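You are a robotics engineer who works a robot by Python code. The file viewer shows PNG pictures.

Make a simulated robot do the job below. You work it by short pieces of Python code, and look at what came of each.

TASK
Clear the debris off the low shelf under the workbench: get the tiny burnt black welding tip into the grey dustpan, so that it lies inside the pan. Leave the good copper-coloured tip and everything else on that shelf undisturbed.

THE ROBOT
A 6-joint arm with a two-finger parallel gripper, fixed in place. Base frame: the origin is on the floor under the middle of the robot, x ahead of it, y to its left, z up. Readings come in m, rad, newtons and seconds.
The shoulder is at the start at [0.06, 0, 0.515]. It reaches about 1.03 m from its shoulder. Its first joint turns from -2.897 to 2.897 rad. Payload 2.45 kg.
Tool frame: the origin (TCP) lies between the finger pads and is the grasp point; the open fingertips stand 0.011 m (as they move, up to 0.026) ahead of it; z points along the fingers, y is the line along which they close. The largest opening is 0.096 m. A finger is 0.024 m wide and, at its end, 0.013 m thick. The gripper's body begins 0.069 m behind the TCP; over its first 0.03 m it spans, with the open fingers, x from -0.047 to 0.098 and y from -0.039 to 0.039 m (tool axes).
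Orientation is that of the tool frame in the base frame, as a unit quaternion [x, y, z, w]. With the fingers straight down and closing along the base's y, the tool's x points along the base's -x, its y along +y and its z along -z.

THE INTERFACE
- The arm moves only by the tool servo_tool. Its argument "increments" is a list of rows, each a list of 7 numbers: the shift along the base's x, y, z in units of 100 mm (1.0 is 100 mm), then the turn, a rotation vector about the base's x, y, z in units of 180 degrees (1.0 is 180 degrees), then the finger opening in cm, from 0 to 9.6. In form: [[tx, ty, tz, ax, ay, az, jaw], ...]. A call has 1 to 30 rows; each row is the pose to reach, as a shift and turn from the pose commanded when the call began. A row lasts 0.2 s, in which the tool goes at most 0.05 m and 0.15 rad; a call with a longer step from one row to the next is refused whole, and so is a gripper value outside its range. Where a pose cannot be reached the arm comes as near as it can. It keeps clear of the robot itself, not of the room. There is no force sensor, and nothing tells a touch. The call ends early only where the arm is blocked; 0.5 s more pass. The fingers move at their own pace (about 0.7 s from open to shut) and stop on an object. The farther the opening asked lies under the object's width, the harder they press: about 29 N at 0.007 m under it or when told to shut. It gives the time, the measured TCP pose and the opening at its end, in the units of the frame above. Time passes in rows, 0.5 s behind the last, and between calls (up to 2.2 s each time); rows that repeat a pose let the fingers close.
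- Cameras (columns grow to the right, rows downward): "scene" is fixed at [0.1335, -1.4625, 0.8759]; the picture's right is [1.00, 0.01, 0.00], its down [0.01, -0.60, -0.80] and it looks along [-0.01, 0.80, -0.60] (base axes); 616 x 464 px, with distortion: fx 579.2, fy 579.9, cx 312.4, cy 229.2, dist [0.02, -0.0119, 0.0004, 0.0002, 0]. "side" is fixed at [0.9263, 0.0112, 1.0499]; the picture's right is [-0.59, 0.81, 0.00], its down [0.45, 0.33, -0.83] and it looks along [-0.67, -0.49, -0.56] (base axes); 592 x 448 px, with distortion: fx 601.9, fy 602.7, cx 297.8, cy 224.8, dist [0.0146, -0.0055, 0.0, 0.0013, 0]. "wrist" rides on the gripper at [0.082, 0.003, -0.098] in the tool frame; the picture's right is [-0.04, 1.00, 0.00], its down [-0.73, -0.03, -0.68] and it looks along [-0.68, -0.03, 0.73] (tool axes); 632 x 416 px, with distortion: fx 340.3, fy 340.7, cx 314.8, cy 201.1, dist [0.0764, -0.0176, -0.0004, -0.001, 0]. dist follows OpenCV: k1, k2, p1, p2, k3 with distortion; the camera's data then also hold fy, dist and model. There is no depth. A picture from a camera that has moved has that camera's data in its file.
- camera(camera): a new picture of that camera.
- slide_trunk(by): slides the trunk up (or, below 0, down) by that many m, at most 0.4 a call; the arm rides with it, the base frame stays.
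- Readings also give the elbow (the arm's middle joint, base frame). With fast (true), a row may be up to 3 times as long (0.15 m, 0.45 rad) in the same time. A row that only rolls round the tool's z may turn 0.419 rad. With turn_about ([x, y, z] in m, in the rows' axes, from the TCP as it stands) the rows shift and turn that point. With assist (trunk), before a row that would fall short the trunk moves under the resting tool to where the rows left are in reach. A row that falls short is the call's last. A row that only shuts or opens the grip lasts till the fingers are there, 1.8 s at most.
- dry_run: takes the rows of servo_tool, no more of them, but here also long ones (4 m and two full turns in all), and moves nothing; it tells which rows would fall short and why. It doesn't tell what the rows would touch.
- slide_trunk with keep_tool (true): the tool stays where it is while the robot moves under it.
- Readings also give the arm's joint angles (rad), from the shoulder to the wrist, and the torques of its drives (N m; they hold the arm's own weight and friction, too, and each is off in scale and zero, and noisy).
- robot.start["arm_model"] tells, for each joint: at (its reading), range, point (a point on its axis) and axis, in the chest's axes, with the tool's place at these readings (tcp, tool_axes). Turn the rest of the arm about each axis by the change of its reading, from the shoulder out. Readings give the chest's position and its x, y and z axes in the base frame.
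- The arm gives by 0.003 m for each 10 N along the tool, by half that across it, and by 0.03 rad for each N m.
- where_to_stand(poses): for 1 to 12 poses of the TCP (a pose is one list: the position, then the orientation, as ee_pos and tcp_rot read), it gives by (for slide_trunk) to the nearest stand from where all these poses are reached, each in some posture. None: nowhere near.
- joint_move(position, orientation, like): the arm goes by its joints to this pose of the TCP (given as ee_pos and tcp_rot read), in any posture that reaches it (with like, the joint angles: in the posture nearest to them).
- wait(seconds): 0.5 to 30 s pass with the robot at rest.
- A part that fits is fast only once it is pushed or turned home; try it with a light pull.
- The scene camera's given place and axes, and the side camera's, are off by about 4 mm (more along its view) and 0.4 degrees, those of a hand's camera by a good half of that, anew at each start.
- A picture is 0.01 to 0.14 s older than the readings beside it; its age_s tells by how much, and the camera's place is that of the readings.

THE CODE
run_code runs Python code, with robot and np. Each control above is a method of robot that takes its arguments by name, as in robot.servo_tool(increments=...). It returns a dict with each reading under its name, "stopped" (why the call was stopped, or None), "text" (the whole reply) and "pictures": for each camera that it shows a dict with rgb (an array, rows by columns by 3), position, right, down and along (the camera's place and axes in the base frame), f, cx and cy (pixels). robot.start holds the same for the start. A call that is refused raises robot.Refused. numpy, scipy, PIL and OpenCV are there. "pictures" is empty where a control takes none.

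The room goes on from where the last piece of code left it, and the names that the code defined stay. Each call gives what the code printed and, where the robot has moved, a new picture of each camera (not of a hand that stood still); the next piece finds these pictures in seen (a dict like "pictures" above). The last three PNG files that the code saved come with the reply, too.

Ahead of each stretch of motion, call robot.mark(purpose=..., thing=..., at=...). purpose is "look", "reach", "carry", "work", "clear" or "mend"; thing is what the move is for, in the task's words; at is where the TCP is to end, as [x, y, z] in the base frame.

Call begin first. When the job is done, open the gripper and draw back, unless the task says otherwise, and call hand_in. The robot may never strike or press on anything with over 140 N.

Request:
begin()

```text
The code runs in /workdir/runs/start0.
clock: 0.0
ee_pos: [-0.0242, -0.3669, 0.5979]
tcp_rot: [0.0, 1.0, -0.001, 0.0]
opening: 0.096
joint angles: [1.796, -0.077, 0.0, 2.049, 0.0, 1.169, -1.794]
joint torques: [1.17, -9.28, 0.91, -10.1, 0.03, 0.02, -0.02]
elbow: [0.0608, -0.007, 0.9333]
trunk travel left (down, up): [-0.05, 0.1]
chest position: [0.0009, -0.0, 0.5145]
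chest axes: [[1.0, -0.0004, 0.0], [0.0004, 1.0, 0.0], [0.0, 0.0, 1.0]]
at 0 s; pictures: scene, wrist, side
```

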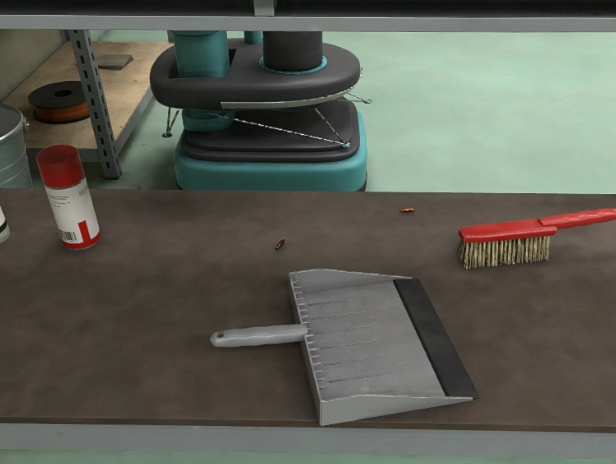

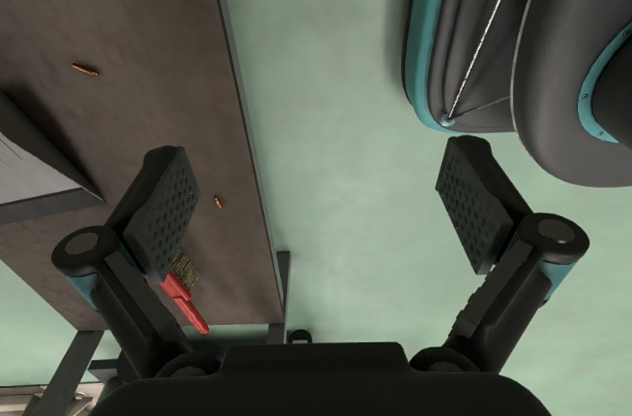

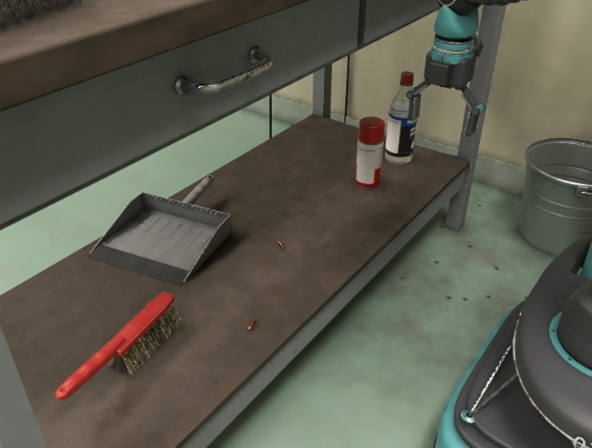

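```python
import numpy as np, cv2
from PIL import Image
s=robot.start
print({k:v for k,v in s.items() if k not in('pictures',)})
P=s['pictures']
for k,p in P.items():
    print(k,{a:b for a,b in p.items() if a!='rgb'})
def crop(p,box,sc,name):
    im=Image.fromarray(p['rgb']).crop(box); im=im.resize((im.width*sc,im.height*sc),Image.LANCZOS); im.save(name)
crop(P['scene'],(250,180,450,280),6,'a.png')
crop(P['side'],(200,210,330,350),7,'b.png')
crop(P['wrist'],(40,30,260,230),5,'c.png')
```

```text
{'stopped': None, 'text': 'clock: 0.0\nee_pos: [-0.0242, -0.3669, 0.5979]\ntcp_rot: [0.0, 1.0, -0.001, 0.0]\nopening: 0.096\njoint angles: [1.796, -0.077, 0.0, 2.049, 0.0, 1.169, -1.794]\njoint torques: [1.17, -9.28, 0.91, -10.1, 0.03, 0.02, -0.02]\nelbow: [0.0608, -0.007, 0.9333]\ntrunk travel left (down, up): [-0.05, 0.1]\nchest position: [0.0009, -0.0, 0.5145]\nchest axes: [[1.0, -0.0004, 0.0], [0.0004, 1.0, 0.0], [0.0, 0.0, 1.0]]', 'clock': 0.0, 'ee_pos': [-0.0242, -0.3669, 0.5979], 'tcp_rot': [0.0, 1.0, -0.001, 0.0], 'opening': 0.096, 'joint angles': [1.796, -0.077, 0.0, 2.049, 0.0, 1.169, -1.794], 'joint torques': [1.17, -9.28, 0.91, -10.1, 0.03, 0.02, -0.02], 'elbow': [0.0608, -0.007, 0.9333], 'trunk travel left (down, up)': [-0.05, 0.1], 'chest position': [0.0009, -0.0, 0.5145], 'chest axes': [[1.0, -0.0004, 0.0], [0.0004, 1.0, 0.0], [0.0, 0.0, 1.0]], 'arm_model': {'at': [1.79542, -0.07714, 0.0, 2.04989, 0.0, 1.16885, -1.79507], 'range': [[-2.86234, 2.86234], [-1.46608, 2.05949], [0.0, 0.0], [0.03491, 2.56563], [-2.86234, 2.86234], [-2.00713, 2.00713], [-3.00197, 3.00197]], 'point': [[0.06, 0.0, -0.1749], [0.06, 0.0, 0.0001], [0.0622, 0.0094, 0.1245], [0.0583, -0.0076, 0.4179], [0.0296, -0.1332, 0.4067], [-0.024, -0.3674, 0.3046], [-0.024, -0.3674, 0.2346]], 'axis': [[0.0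, 0.0, -1.0], [0.9749, -0.2228, 0.0], [0.0, 0.0, 0.0], [0.9749, -0.2228, 0.0], [-0.2051, -0.8972, -0.3912], [0.9749, -0.2228, -0.0001], [-0.0001, 0.0, -1.0]], 'slides': [False, False, False, False, False, False, False], 'tcp': [-0.024, -0.3674, 0.083], 'tool_axes': [[-1.0, 0.0004, 0.0001], [0.0004, 1.0, 0.0], [-0.0001, 0.0, -1.0]]}}
scene {'position': array([ 0.1335, -1.4625,  0.8759]), 'right': array([0.9999, 0.0121, 0.    ]), 'down': array([ 0.0072, -0.5977, -0.8017]), 'along': array([-0.0097,  0.8017, -0.5977]), 'f': 579.2, 'cx': 312.4, 'cy': 229.2, 'fy': 579.9, 'dist': array([ 0.02  , -0.0119,  0.0004,  0.0002,  0.    ]), 'model': 'radial', 'age_s': 0.1}
wrist {'position': array([-0.1058, -0.3648,  0.6958]), 'right': array([ 4.040e-02,  9.992e-01, -8.000e-04]), 'down': array([ 0.734 , -0.029 ,  0.6785]), 'along': array([ 0.6779, -0.0279, -0.7346]), 'f': 340.3, 'cx': 314.8, 'cy': 201.1, 'fy': 340.7, 'dist': array([ 0.0764, -0.0176, -0.0004, -0.001 ,  0.    ]), 'model': 'radial', 'age_s': 0.102}
side {'position': array([0.9263, 0.0112, 1.0499]), 'right': array([-0.5869,  0.8097,  0.    ]), 'down': array([ 0.4547,  0.3296, -0.8274]), 'along': array([-0.6699, -0.4856, -0.5616]), 'f': 601.9, 'cx': 297.8, 'cy': 224.8, 'fy': 602.7, 'dist': array([ 0.0146, -0.0055,  0.    ,  0.0013,  0.    ]), 'model': 'radial', 'age_s': 0.112}
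at 0 s; pictures: a.png, b.png, c.png
```

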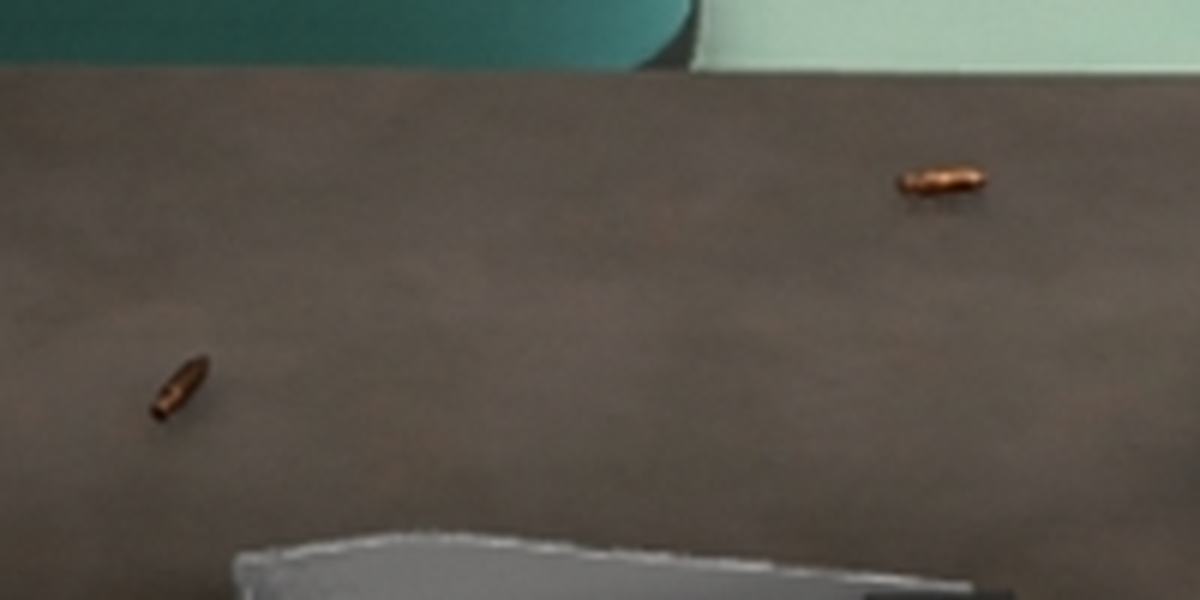

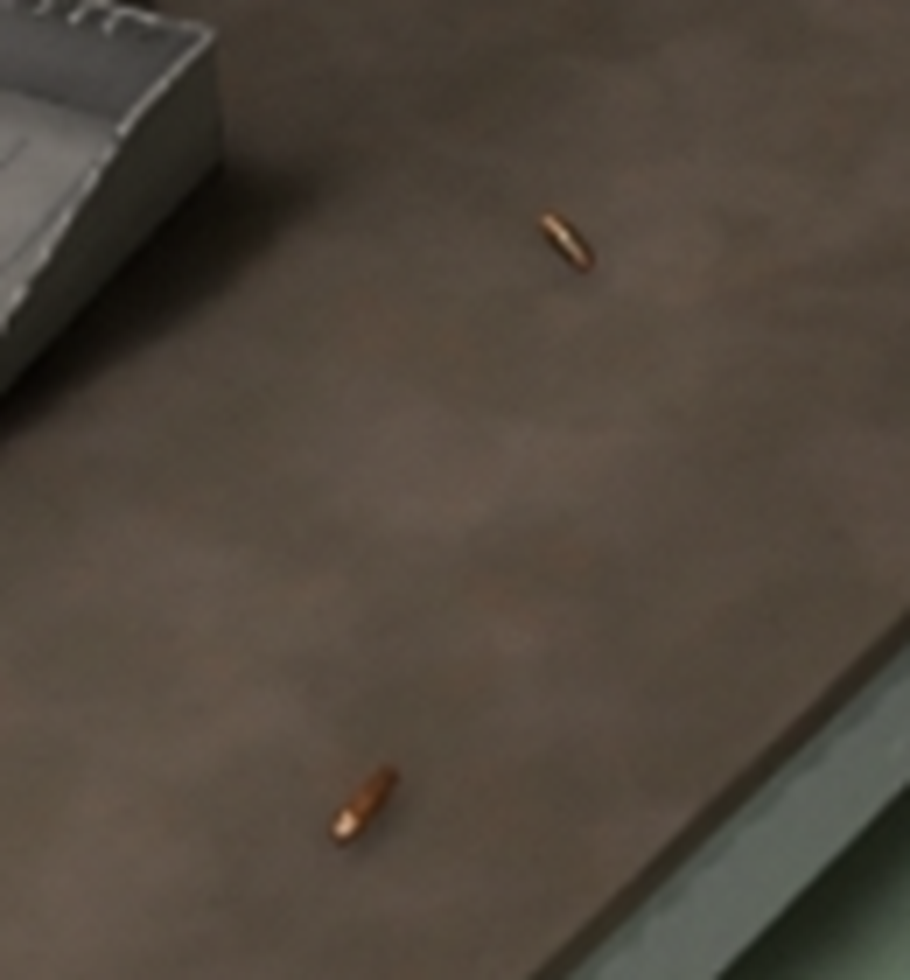

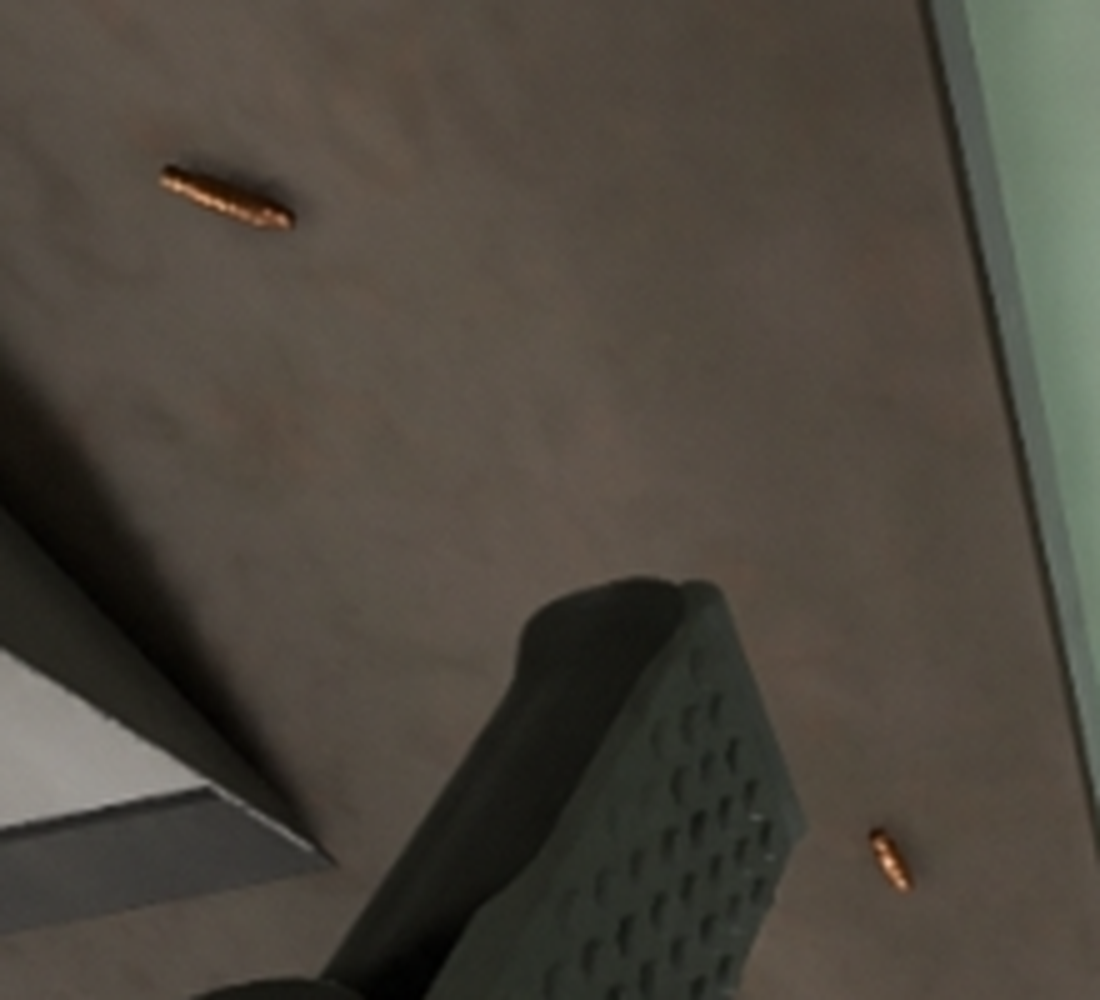

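```python
def big(p,sc,name,g=0.7):
    a=(255*(p['rgb']/255.)**g).astype('uint8')
    im=Image.fromarray(a); im=im.resize((im.width*sc,im.height*sc),Image.LANCZOS); im.save(name)
big(P['scene'],3,'a.png');big(P['side'],3,'b.png');big(P['wrist'],3,'c.png')
def ray(p,uv):
    K=np.array([[p['f'],0,p['cx']],[0,p['fy'],p['cy']],[0,0,1]])
    n=cv2.undistortPoints(np.array([[uv]],float),K,np.array(p['dist']))[0,0]
    d=n[0]*p['right']+n[1]*p['down']+p['along']
    return p['position'],d/np.linalg.norm(d)
def tri(*obs):
    A=np.zeros((3,3));b=np.zeros(3);R=[ray(p,uv) for p,uv in obs]
    for o,d in R:
        M=np.eye(3)-np.outer(d,d);A+=M;b+=M@o
    x=np.linalg.solve(A,b)
    return x.round(4),[round(np.linalg.norm(np.cross(x-o,d)),4) for o,d in R]
def onz(p,uv,z):
    o,d=ray(p,uv);return (o+d*(z-o[2])/d[2]).round(4)
def proj(p,X):
    K=np.array([[p['f'],0,p['cx']],[0,p['fy'],p['cy']],[0,0,1]])
    X=np.atleast_2d(np.array(X,float))-p['position']
    C=np.stack([X@p['right'],X@p['down'],X@p['along']],1)
    return cv2.projectPoints(C,np.zeros(3),np.zeros(3),K,np.array(p['dist']))[0][:,0]
print(tri((P['scene'],(279.7,244.2)),(P['side'],(280.5,244)),(P['wrist'],(85.2,69.3))))
print(tri((P['scene'],(406.5,209.7)),(P['side'],(251.6,324.5)),(P['wrist'],(217.7,201.5))))
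```

```text
(array([ 0.0643, -0.665 ,  0.2513]), [np.float64(0.0035), np.float64(0.0038), np.float64(0.0006)])
(array([ 0.2995, -0.5544,  0.2492]), [np.float64(0.0027), np.float64(0.0028), np.float64(0.0008)])
at 0 s; pictures: a.png, b.png, c.png
```

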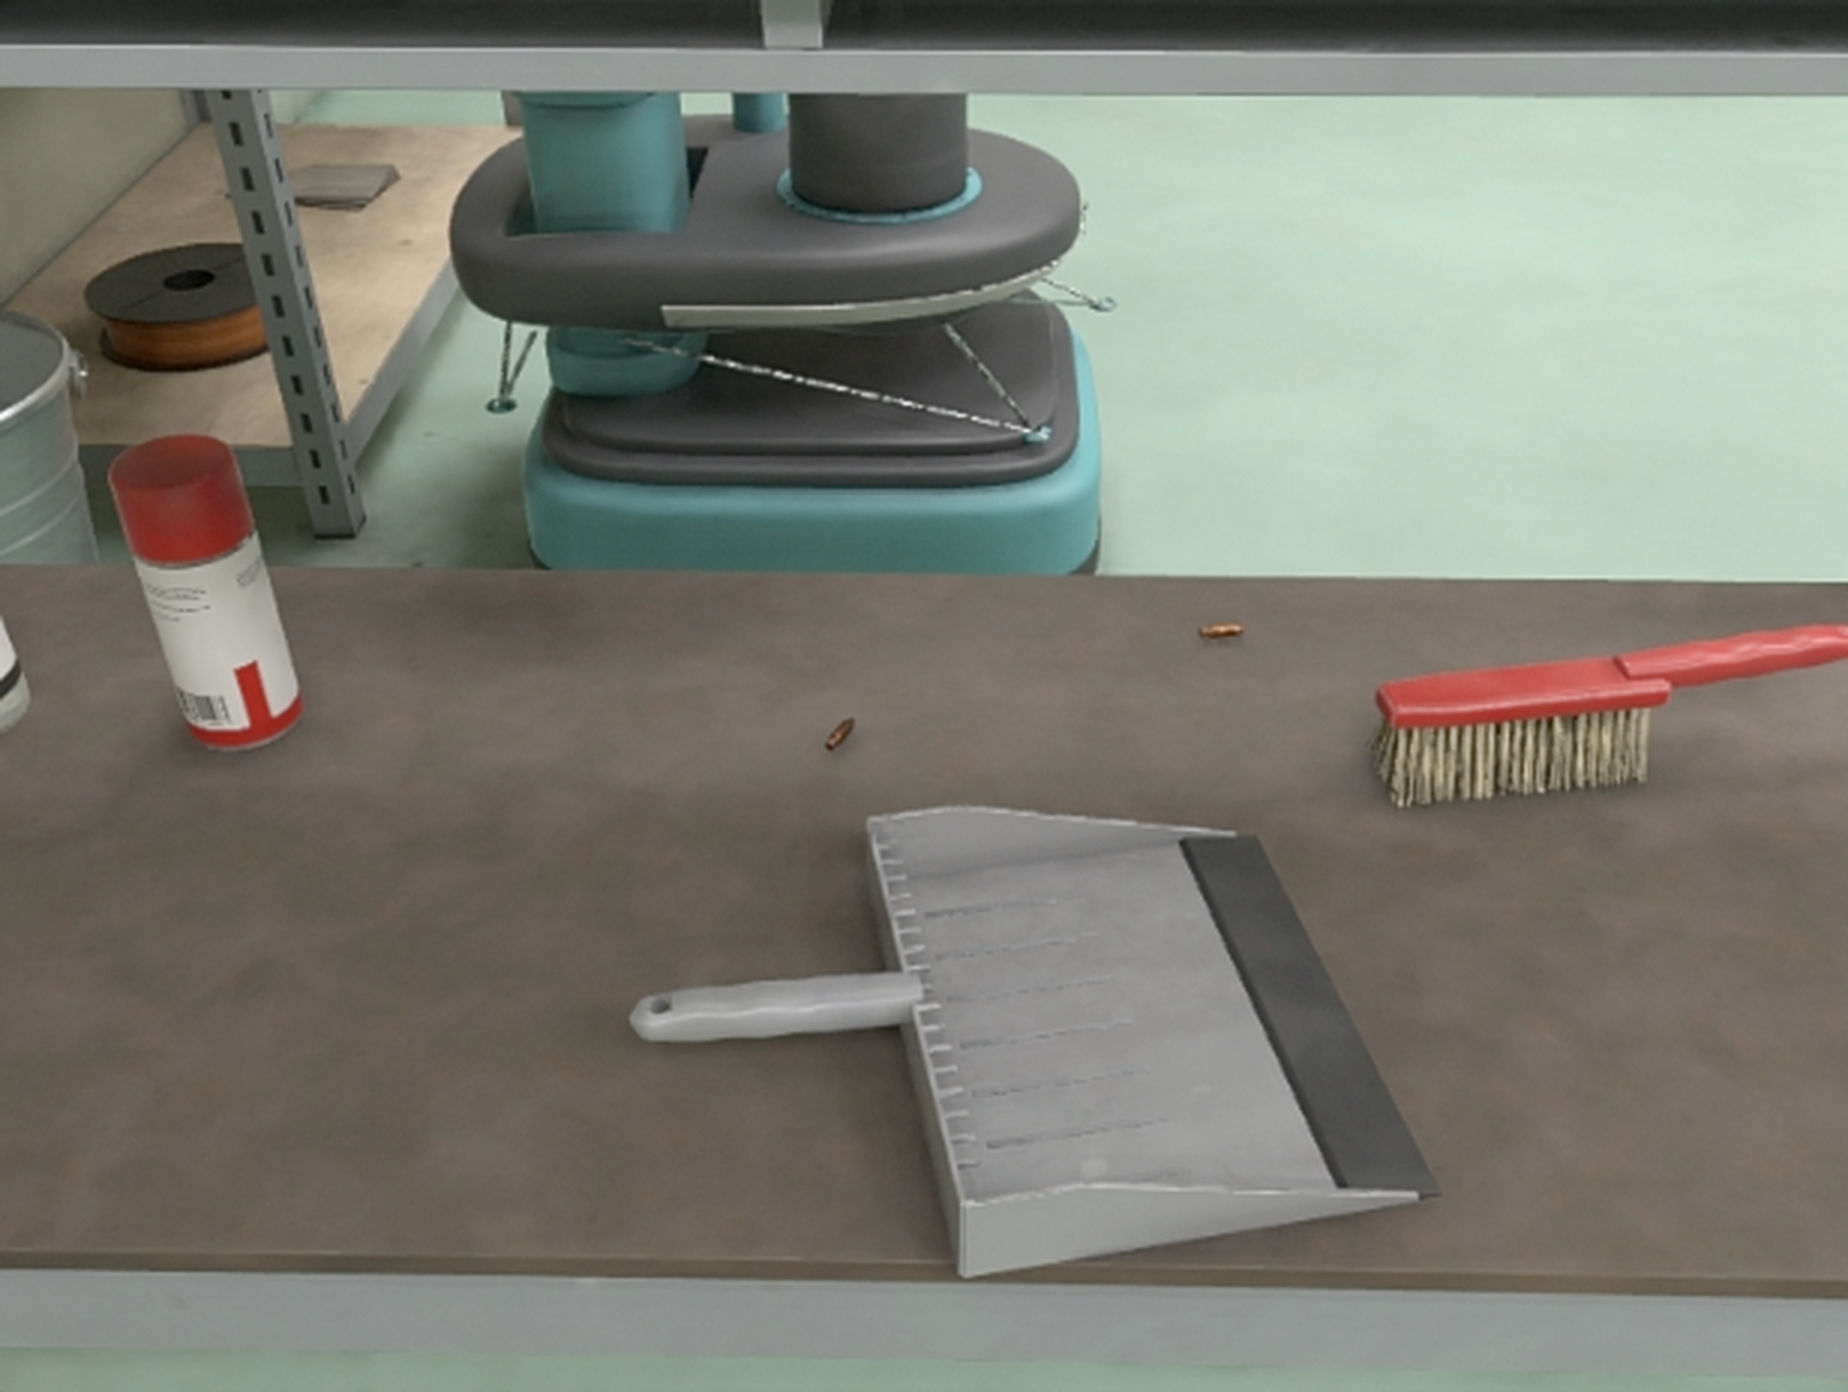

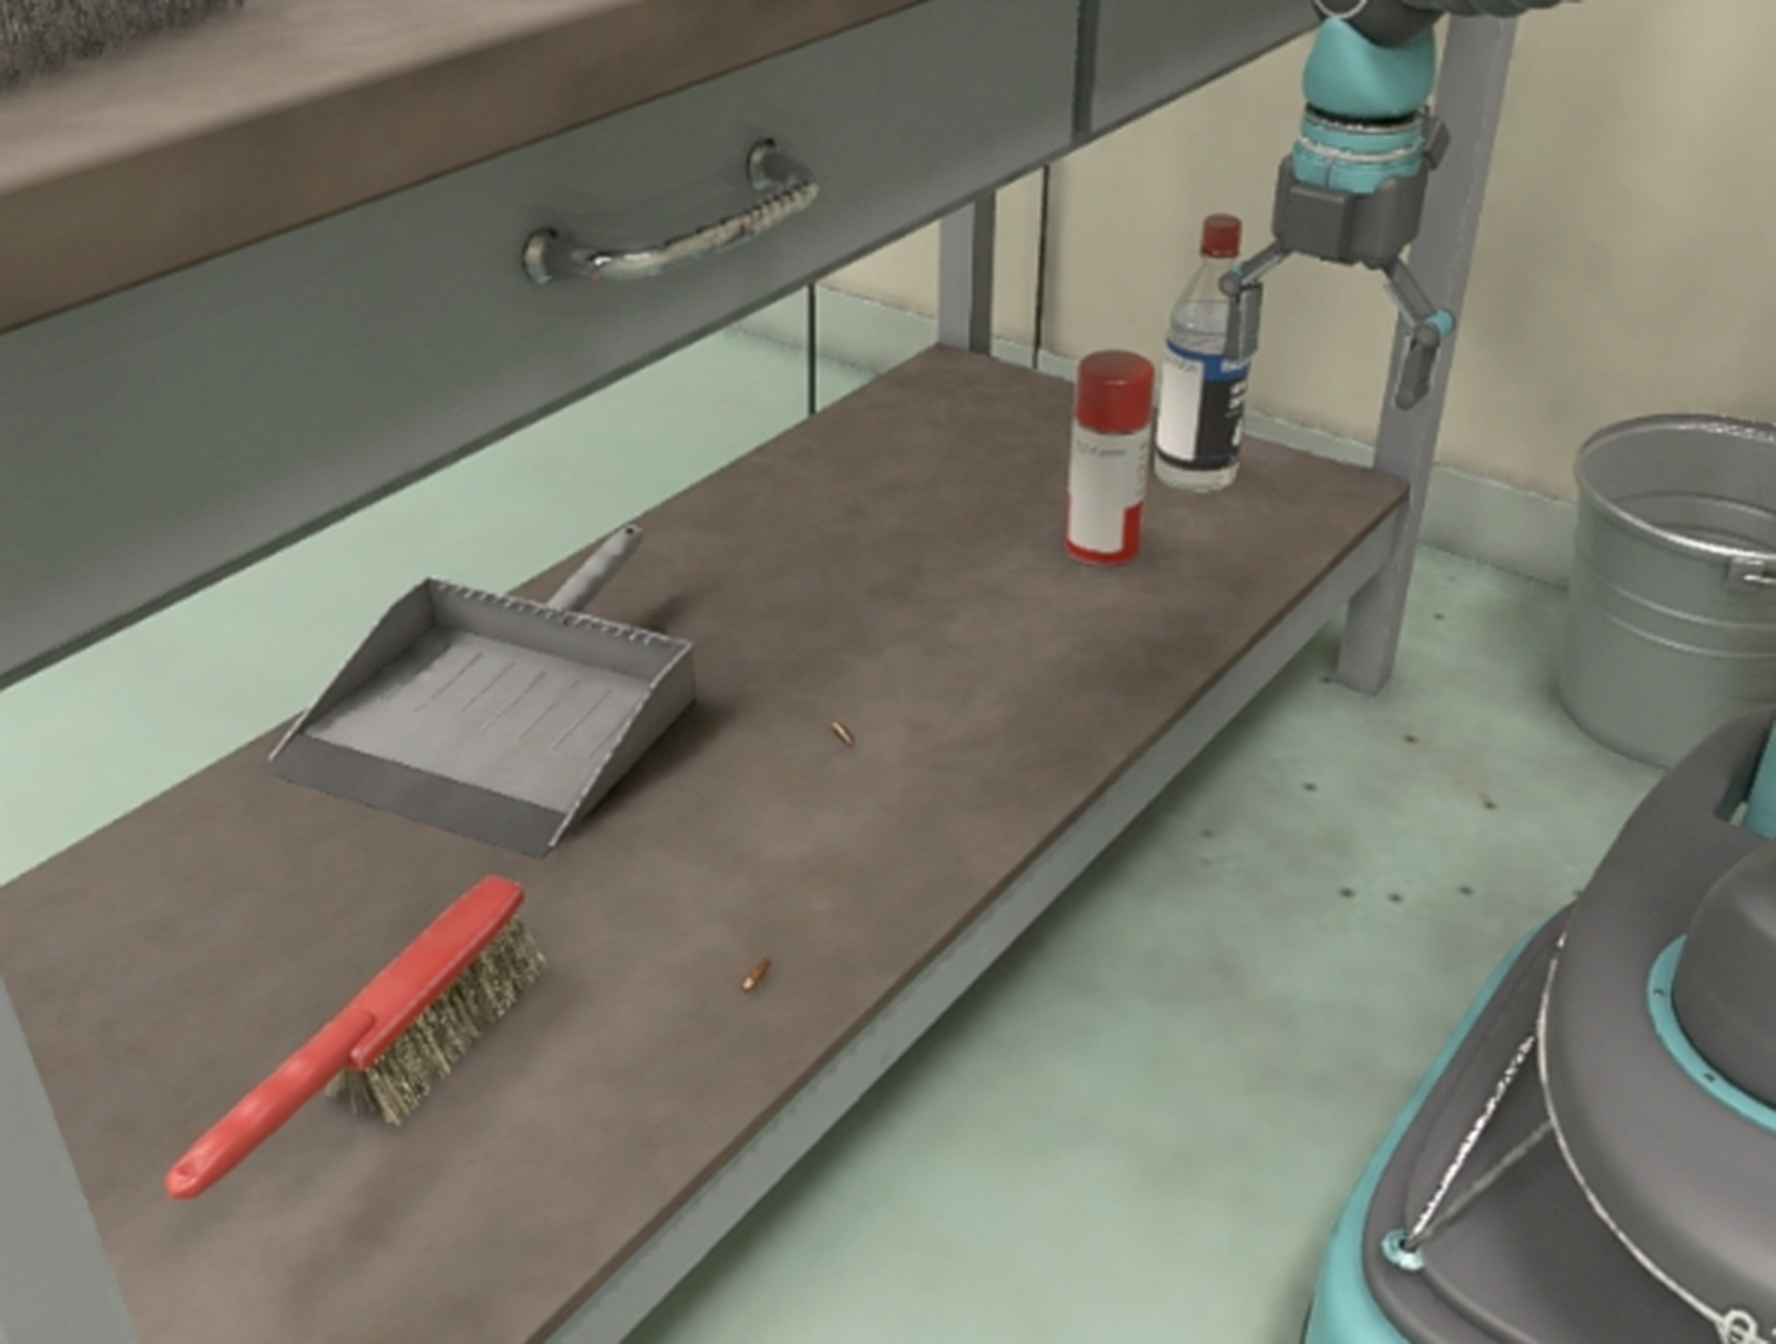

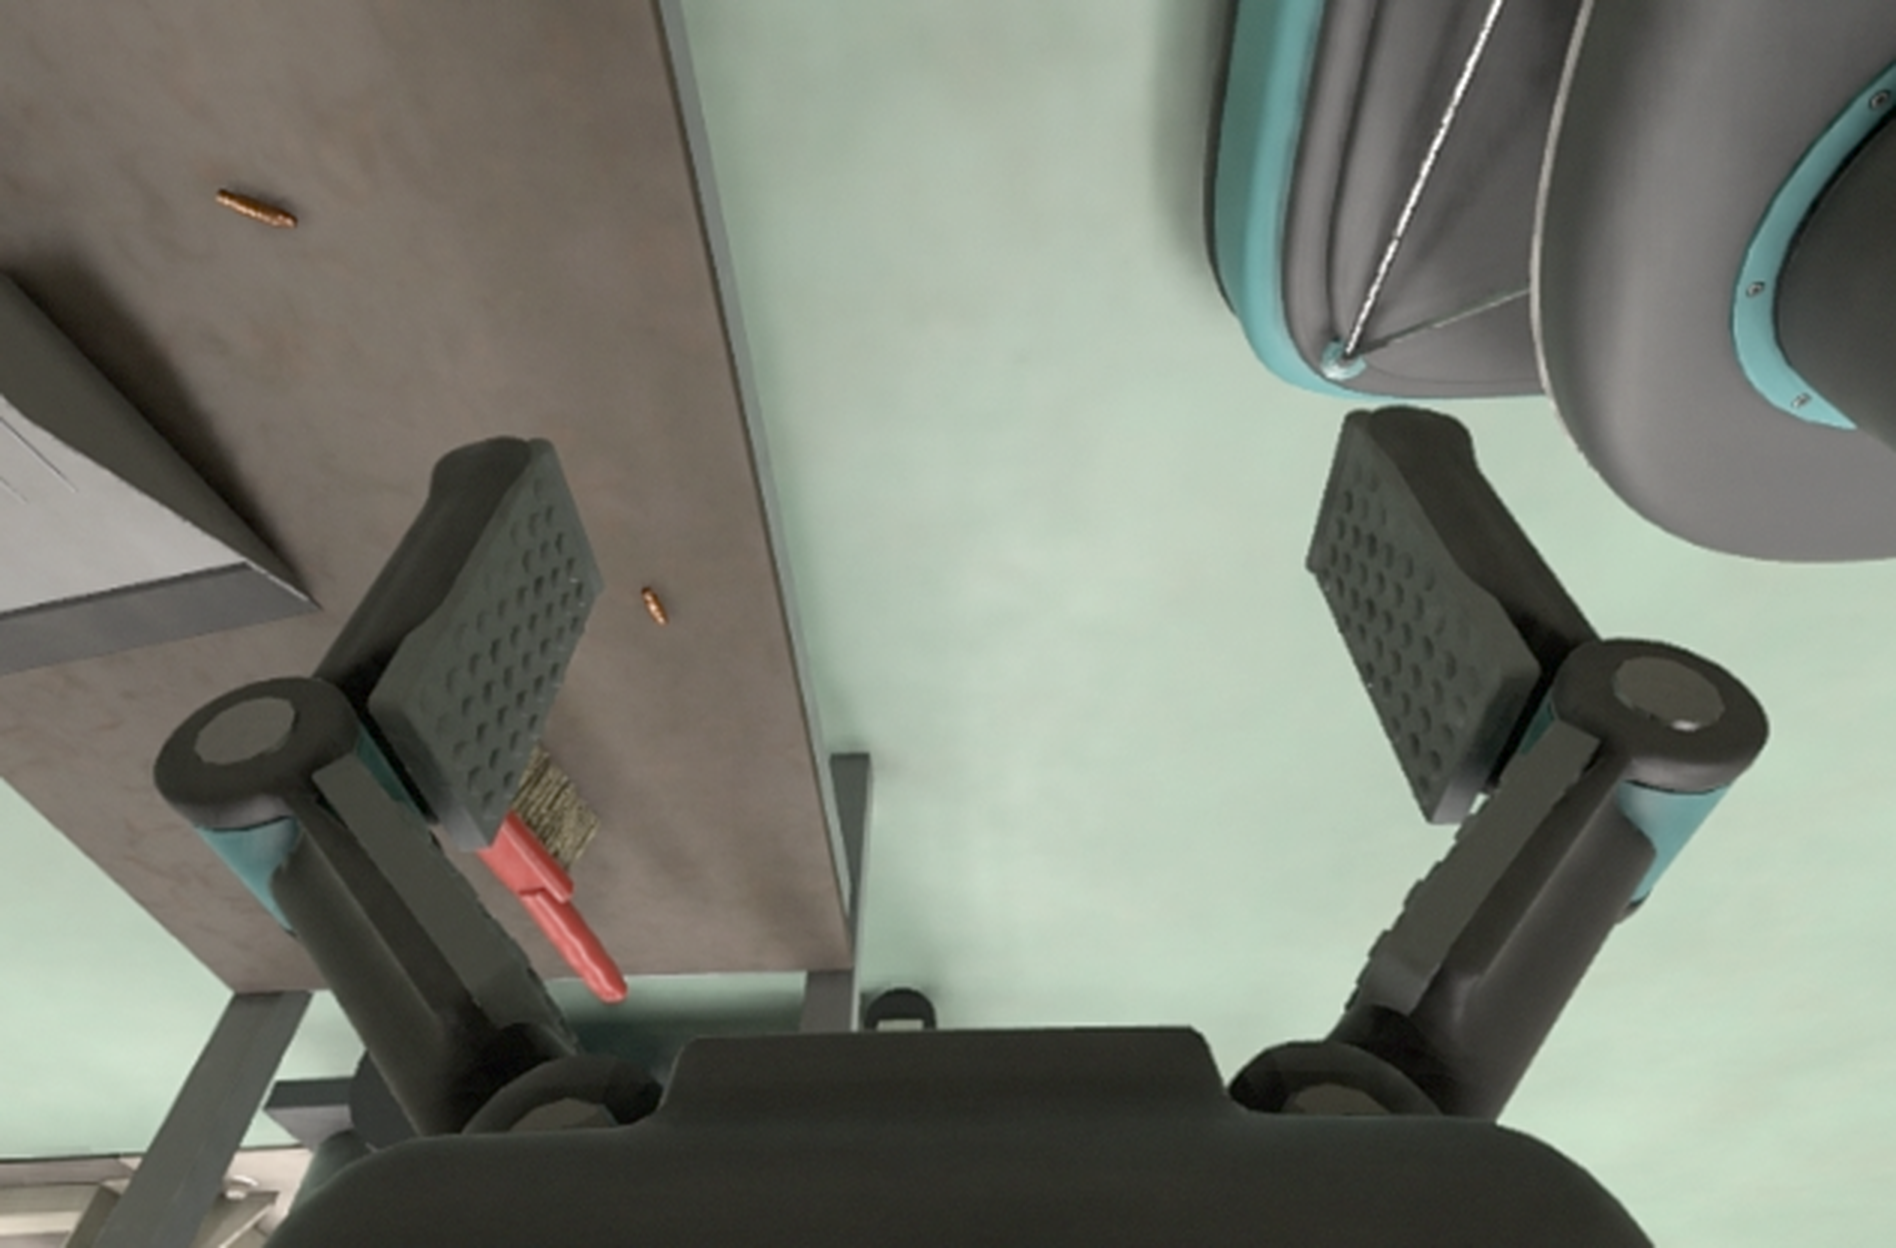

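```python
sc,sd,wr=P['scene'],P['side'],P['wrist']
z0=0.247
print('front edge',onz(sc,(50,189),z0),onz(sc,(600,193.5),z0),onz(sd,(176,447),z0),onz(sd,(469,161),z0),onz(wr,(219,0),z0),onz(wr,(282,322),z0))
print('back edge',onz(sc,(5,417),z0),onz(sc,(600,427),z0),onz(sd,(313,115),z0),onz(sd,(0,295),z0))
print('pan lip near',tri((sc,(418.5,278.5)),(sd,(181.5,285.5)),(wr,(106,202))))
print('pan lip far',tri((sc,(479.5,398)),(sd,(89,257))))
print('pan back near top',tri((sc,(289.5,273)),(sd,(230.5,214))))
print('pan back far top',tri((sc,(320.5,401)),(sd,(143,193))))
print('pan back far bot',onz(sc,(321,425),z0),'near bot',onz(sd,(231.5,233),z0))
print('handle end',tri((sc,(210.5,340)),(sd,(212,175.5))))
print('can top',tri((sc,(57,153)),(sd,(371.5,122))))
def ony(p,uv,y):
    o,d=ray(p,uv);return (o+d*(y-o[1])/d[1]).round(4)
for y in(-0.44,-0.46,-0.48,-0.5):
    print(y,'apron bottom',ony(sd,(0,229),y),ony(sd,(361,47),y),ony(sd,(437,9),y),'top underside',ony(sd,(0,111),y), 'scene', ony(sc,(300,30),y),ony(sc,(264,15),y))
def crop2(p,c,h,sc_):
    a=p['rgb'][c[1]-h:c[1]+h,c[0]-h:c[0]+h]
    return cv2.resize(a,None,fx=sc_,fy=sc_,interpolation=cv2.INTER_CUBIC)
r1=np.hstack([crop2(sc,(280,244),16,14),crop2(sd,(280,244),16,14),crop2(wr,(85,69),16,14)])
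r2=np.hstack([crop2(sc,(406,210),16,14),crop2(sd,(252,324),16,14),crop2(wr,(218,201),16,14)])
Image.fromarray(np.vstack([r1,r2])).save('a.png')
```

```text
front edge [-0.402  -0.4911  0.247 ] [ 0.6886 -0.4943  0.247 ] [ 0.5704 -0.4783  0.247 ] [-0.5713 -0.481   0.247 ] [-0.0076 -0.4783  0.247 ] [ 0.7375 -0.4854  0.247 ]
back edge [-0.2597 -1.0193  0.247 ] [ 0.4852 -1.0248  0.247 ] [-0.5732 -1.0149  0.247 ] [ 0.527  -1.0231  0.247 ]
pan lip near (array([ 0.2951, -0.7476,  0.2471]), [np.float64(0.0039), np.float64(0.0042), np.float64(0.0007)])
pan lip far (array([ 0.343 , -0.9824,  0.247 ]), [np.float64(0.0029), np.float64(0.0029)])
pan back near top (array([ 0.0869, -0.7915,  0.2953]), [np.float64(0.0044), np.float64(0.0044)])
pan back far top (array([ 0.1365, -1.026 ,  0.2946]), [np.float64(0.0017), np.float64(0.0017)])
pan back far bot [ 0.1389 -1.0272  0.247 ] near bot [ 0.0867 -0.7882  0.247 ]
handle end (array([-0.0102, -0.9366,  0.3036]), [np.float64(0.0038), np.float64(0.0038)])
can top (array([-0.288 , -0.6474,  0.4212]), [np.float64(0.0047), np.float64(0.0047)])
-0.44 apron bottom [ 0.7339 -0.44    0.7601] [ 0.1422 -0.44    0.7618] [-0.121  -0.44    0.7616] top underside [ 0.7046 -0.44    0.8567] scene [ 0.0994 -0.44    0.5479] [ 0.0376 -0.44    0.5733]
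-0.46 apron bottom [ 0.7253 -0.46    0.7473] [ 0.1074 -0.46    0.749 ] [-0.1675 -0.46    0.7489] top underside [ 0.6948 -0.46    0.8482] scene [ 0.1001 -0.46    0.5544] [ 0.0395 -0.46    0.5792]
-0.48 apron bottom [ 0.7168 -0.48    0.7344] [ 0.0727 -0.48    0.7363] [-0.2139 -0.48    0.7361] top underside [ 0.6849 -0.48    0.8396] scene [ 0.1007 -0.48    0.5608] [ 0.0414 -0.48    0.5851]
-0.5 apron bottom [ 0.7083 -0.5     0.7216] [ 0.0379 -0.5     0.7235] [-0.2603 -0.5     0.7233] top underside [ 0.6751 -0.5     0.831 ] scene [ 0.1014 -0.5     0.5672] [ 0.0432 -0.5     0.591 ]
at 0 s; pictures: a.png
```

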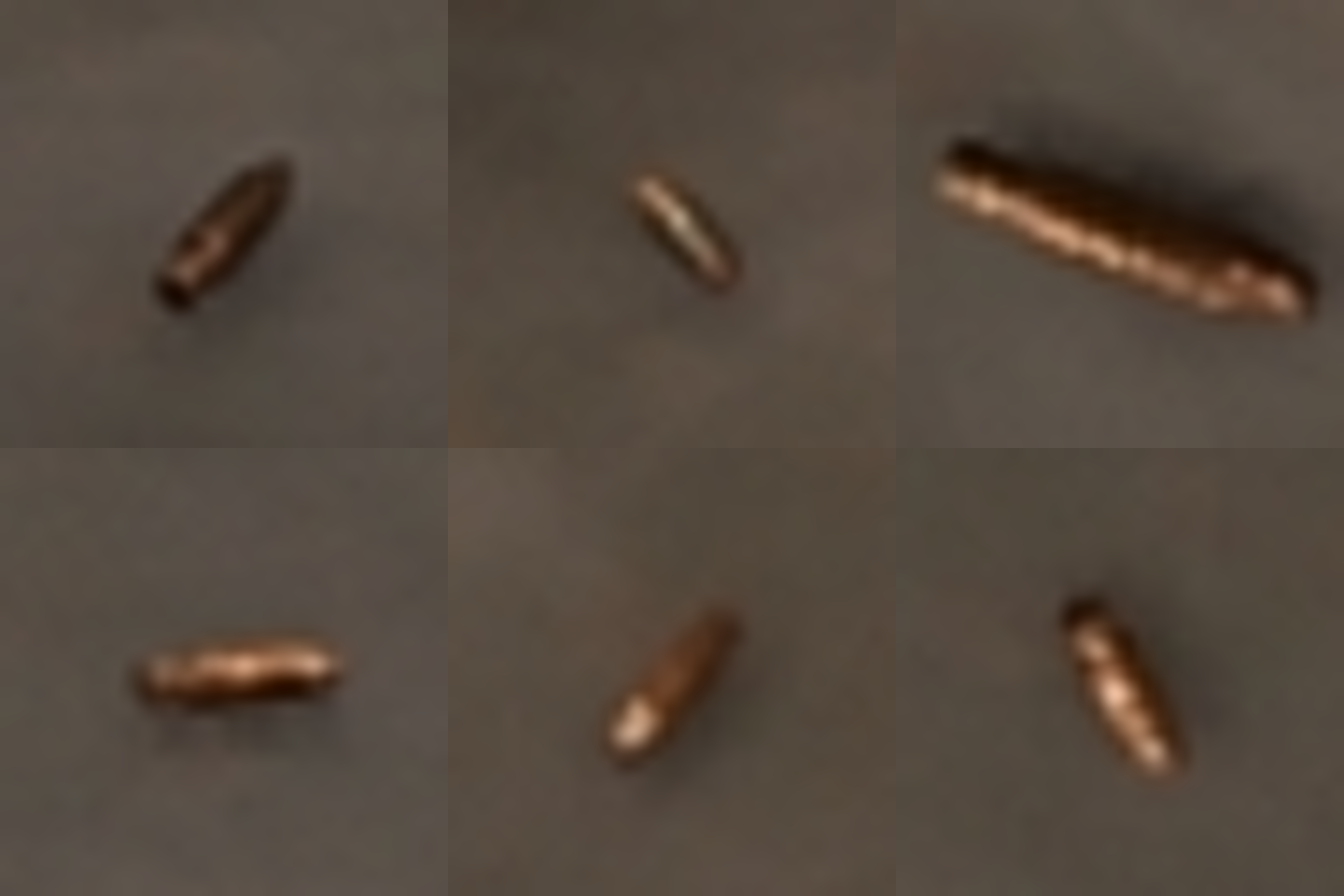

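```python
def stack(cam,n=4):
    L=[robot.camera(camera=cam)['pictures'][cam] for i in range(n)]
    p=dict(L[0]);p['rgb']=np.mean([l['rgb'] for l in L],0);return p
S={c:stack(c) for c in('scene','side','wrist')}
def enh(p,box,sc_,name,lo=0,hi=140):
    a=p['rgb'][box[1]:box[3],box[0]:box[2]].astype('float32')
    a=cv2.resize(a,None,fx=sc_,fy=sc_,interpolation=cv2.INTER_CUBIC)
    Image.fromarray(np.clip((a-lo)/(hi-lo)*255,0,255).astype('uint8')).save(name)
enh(S['scene'],(0,130,616,440),3,'a.png')
enh(S['side'],(0,60,490,448),4,'b.png')
enh(S['wrist'],(0,0,300,340),4,'c.png')
```

```text
at 0 s; pictures: a.png, b.png, c.png
```

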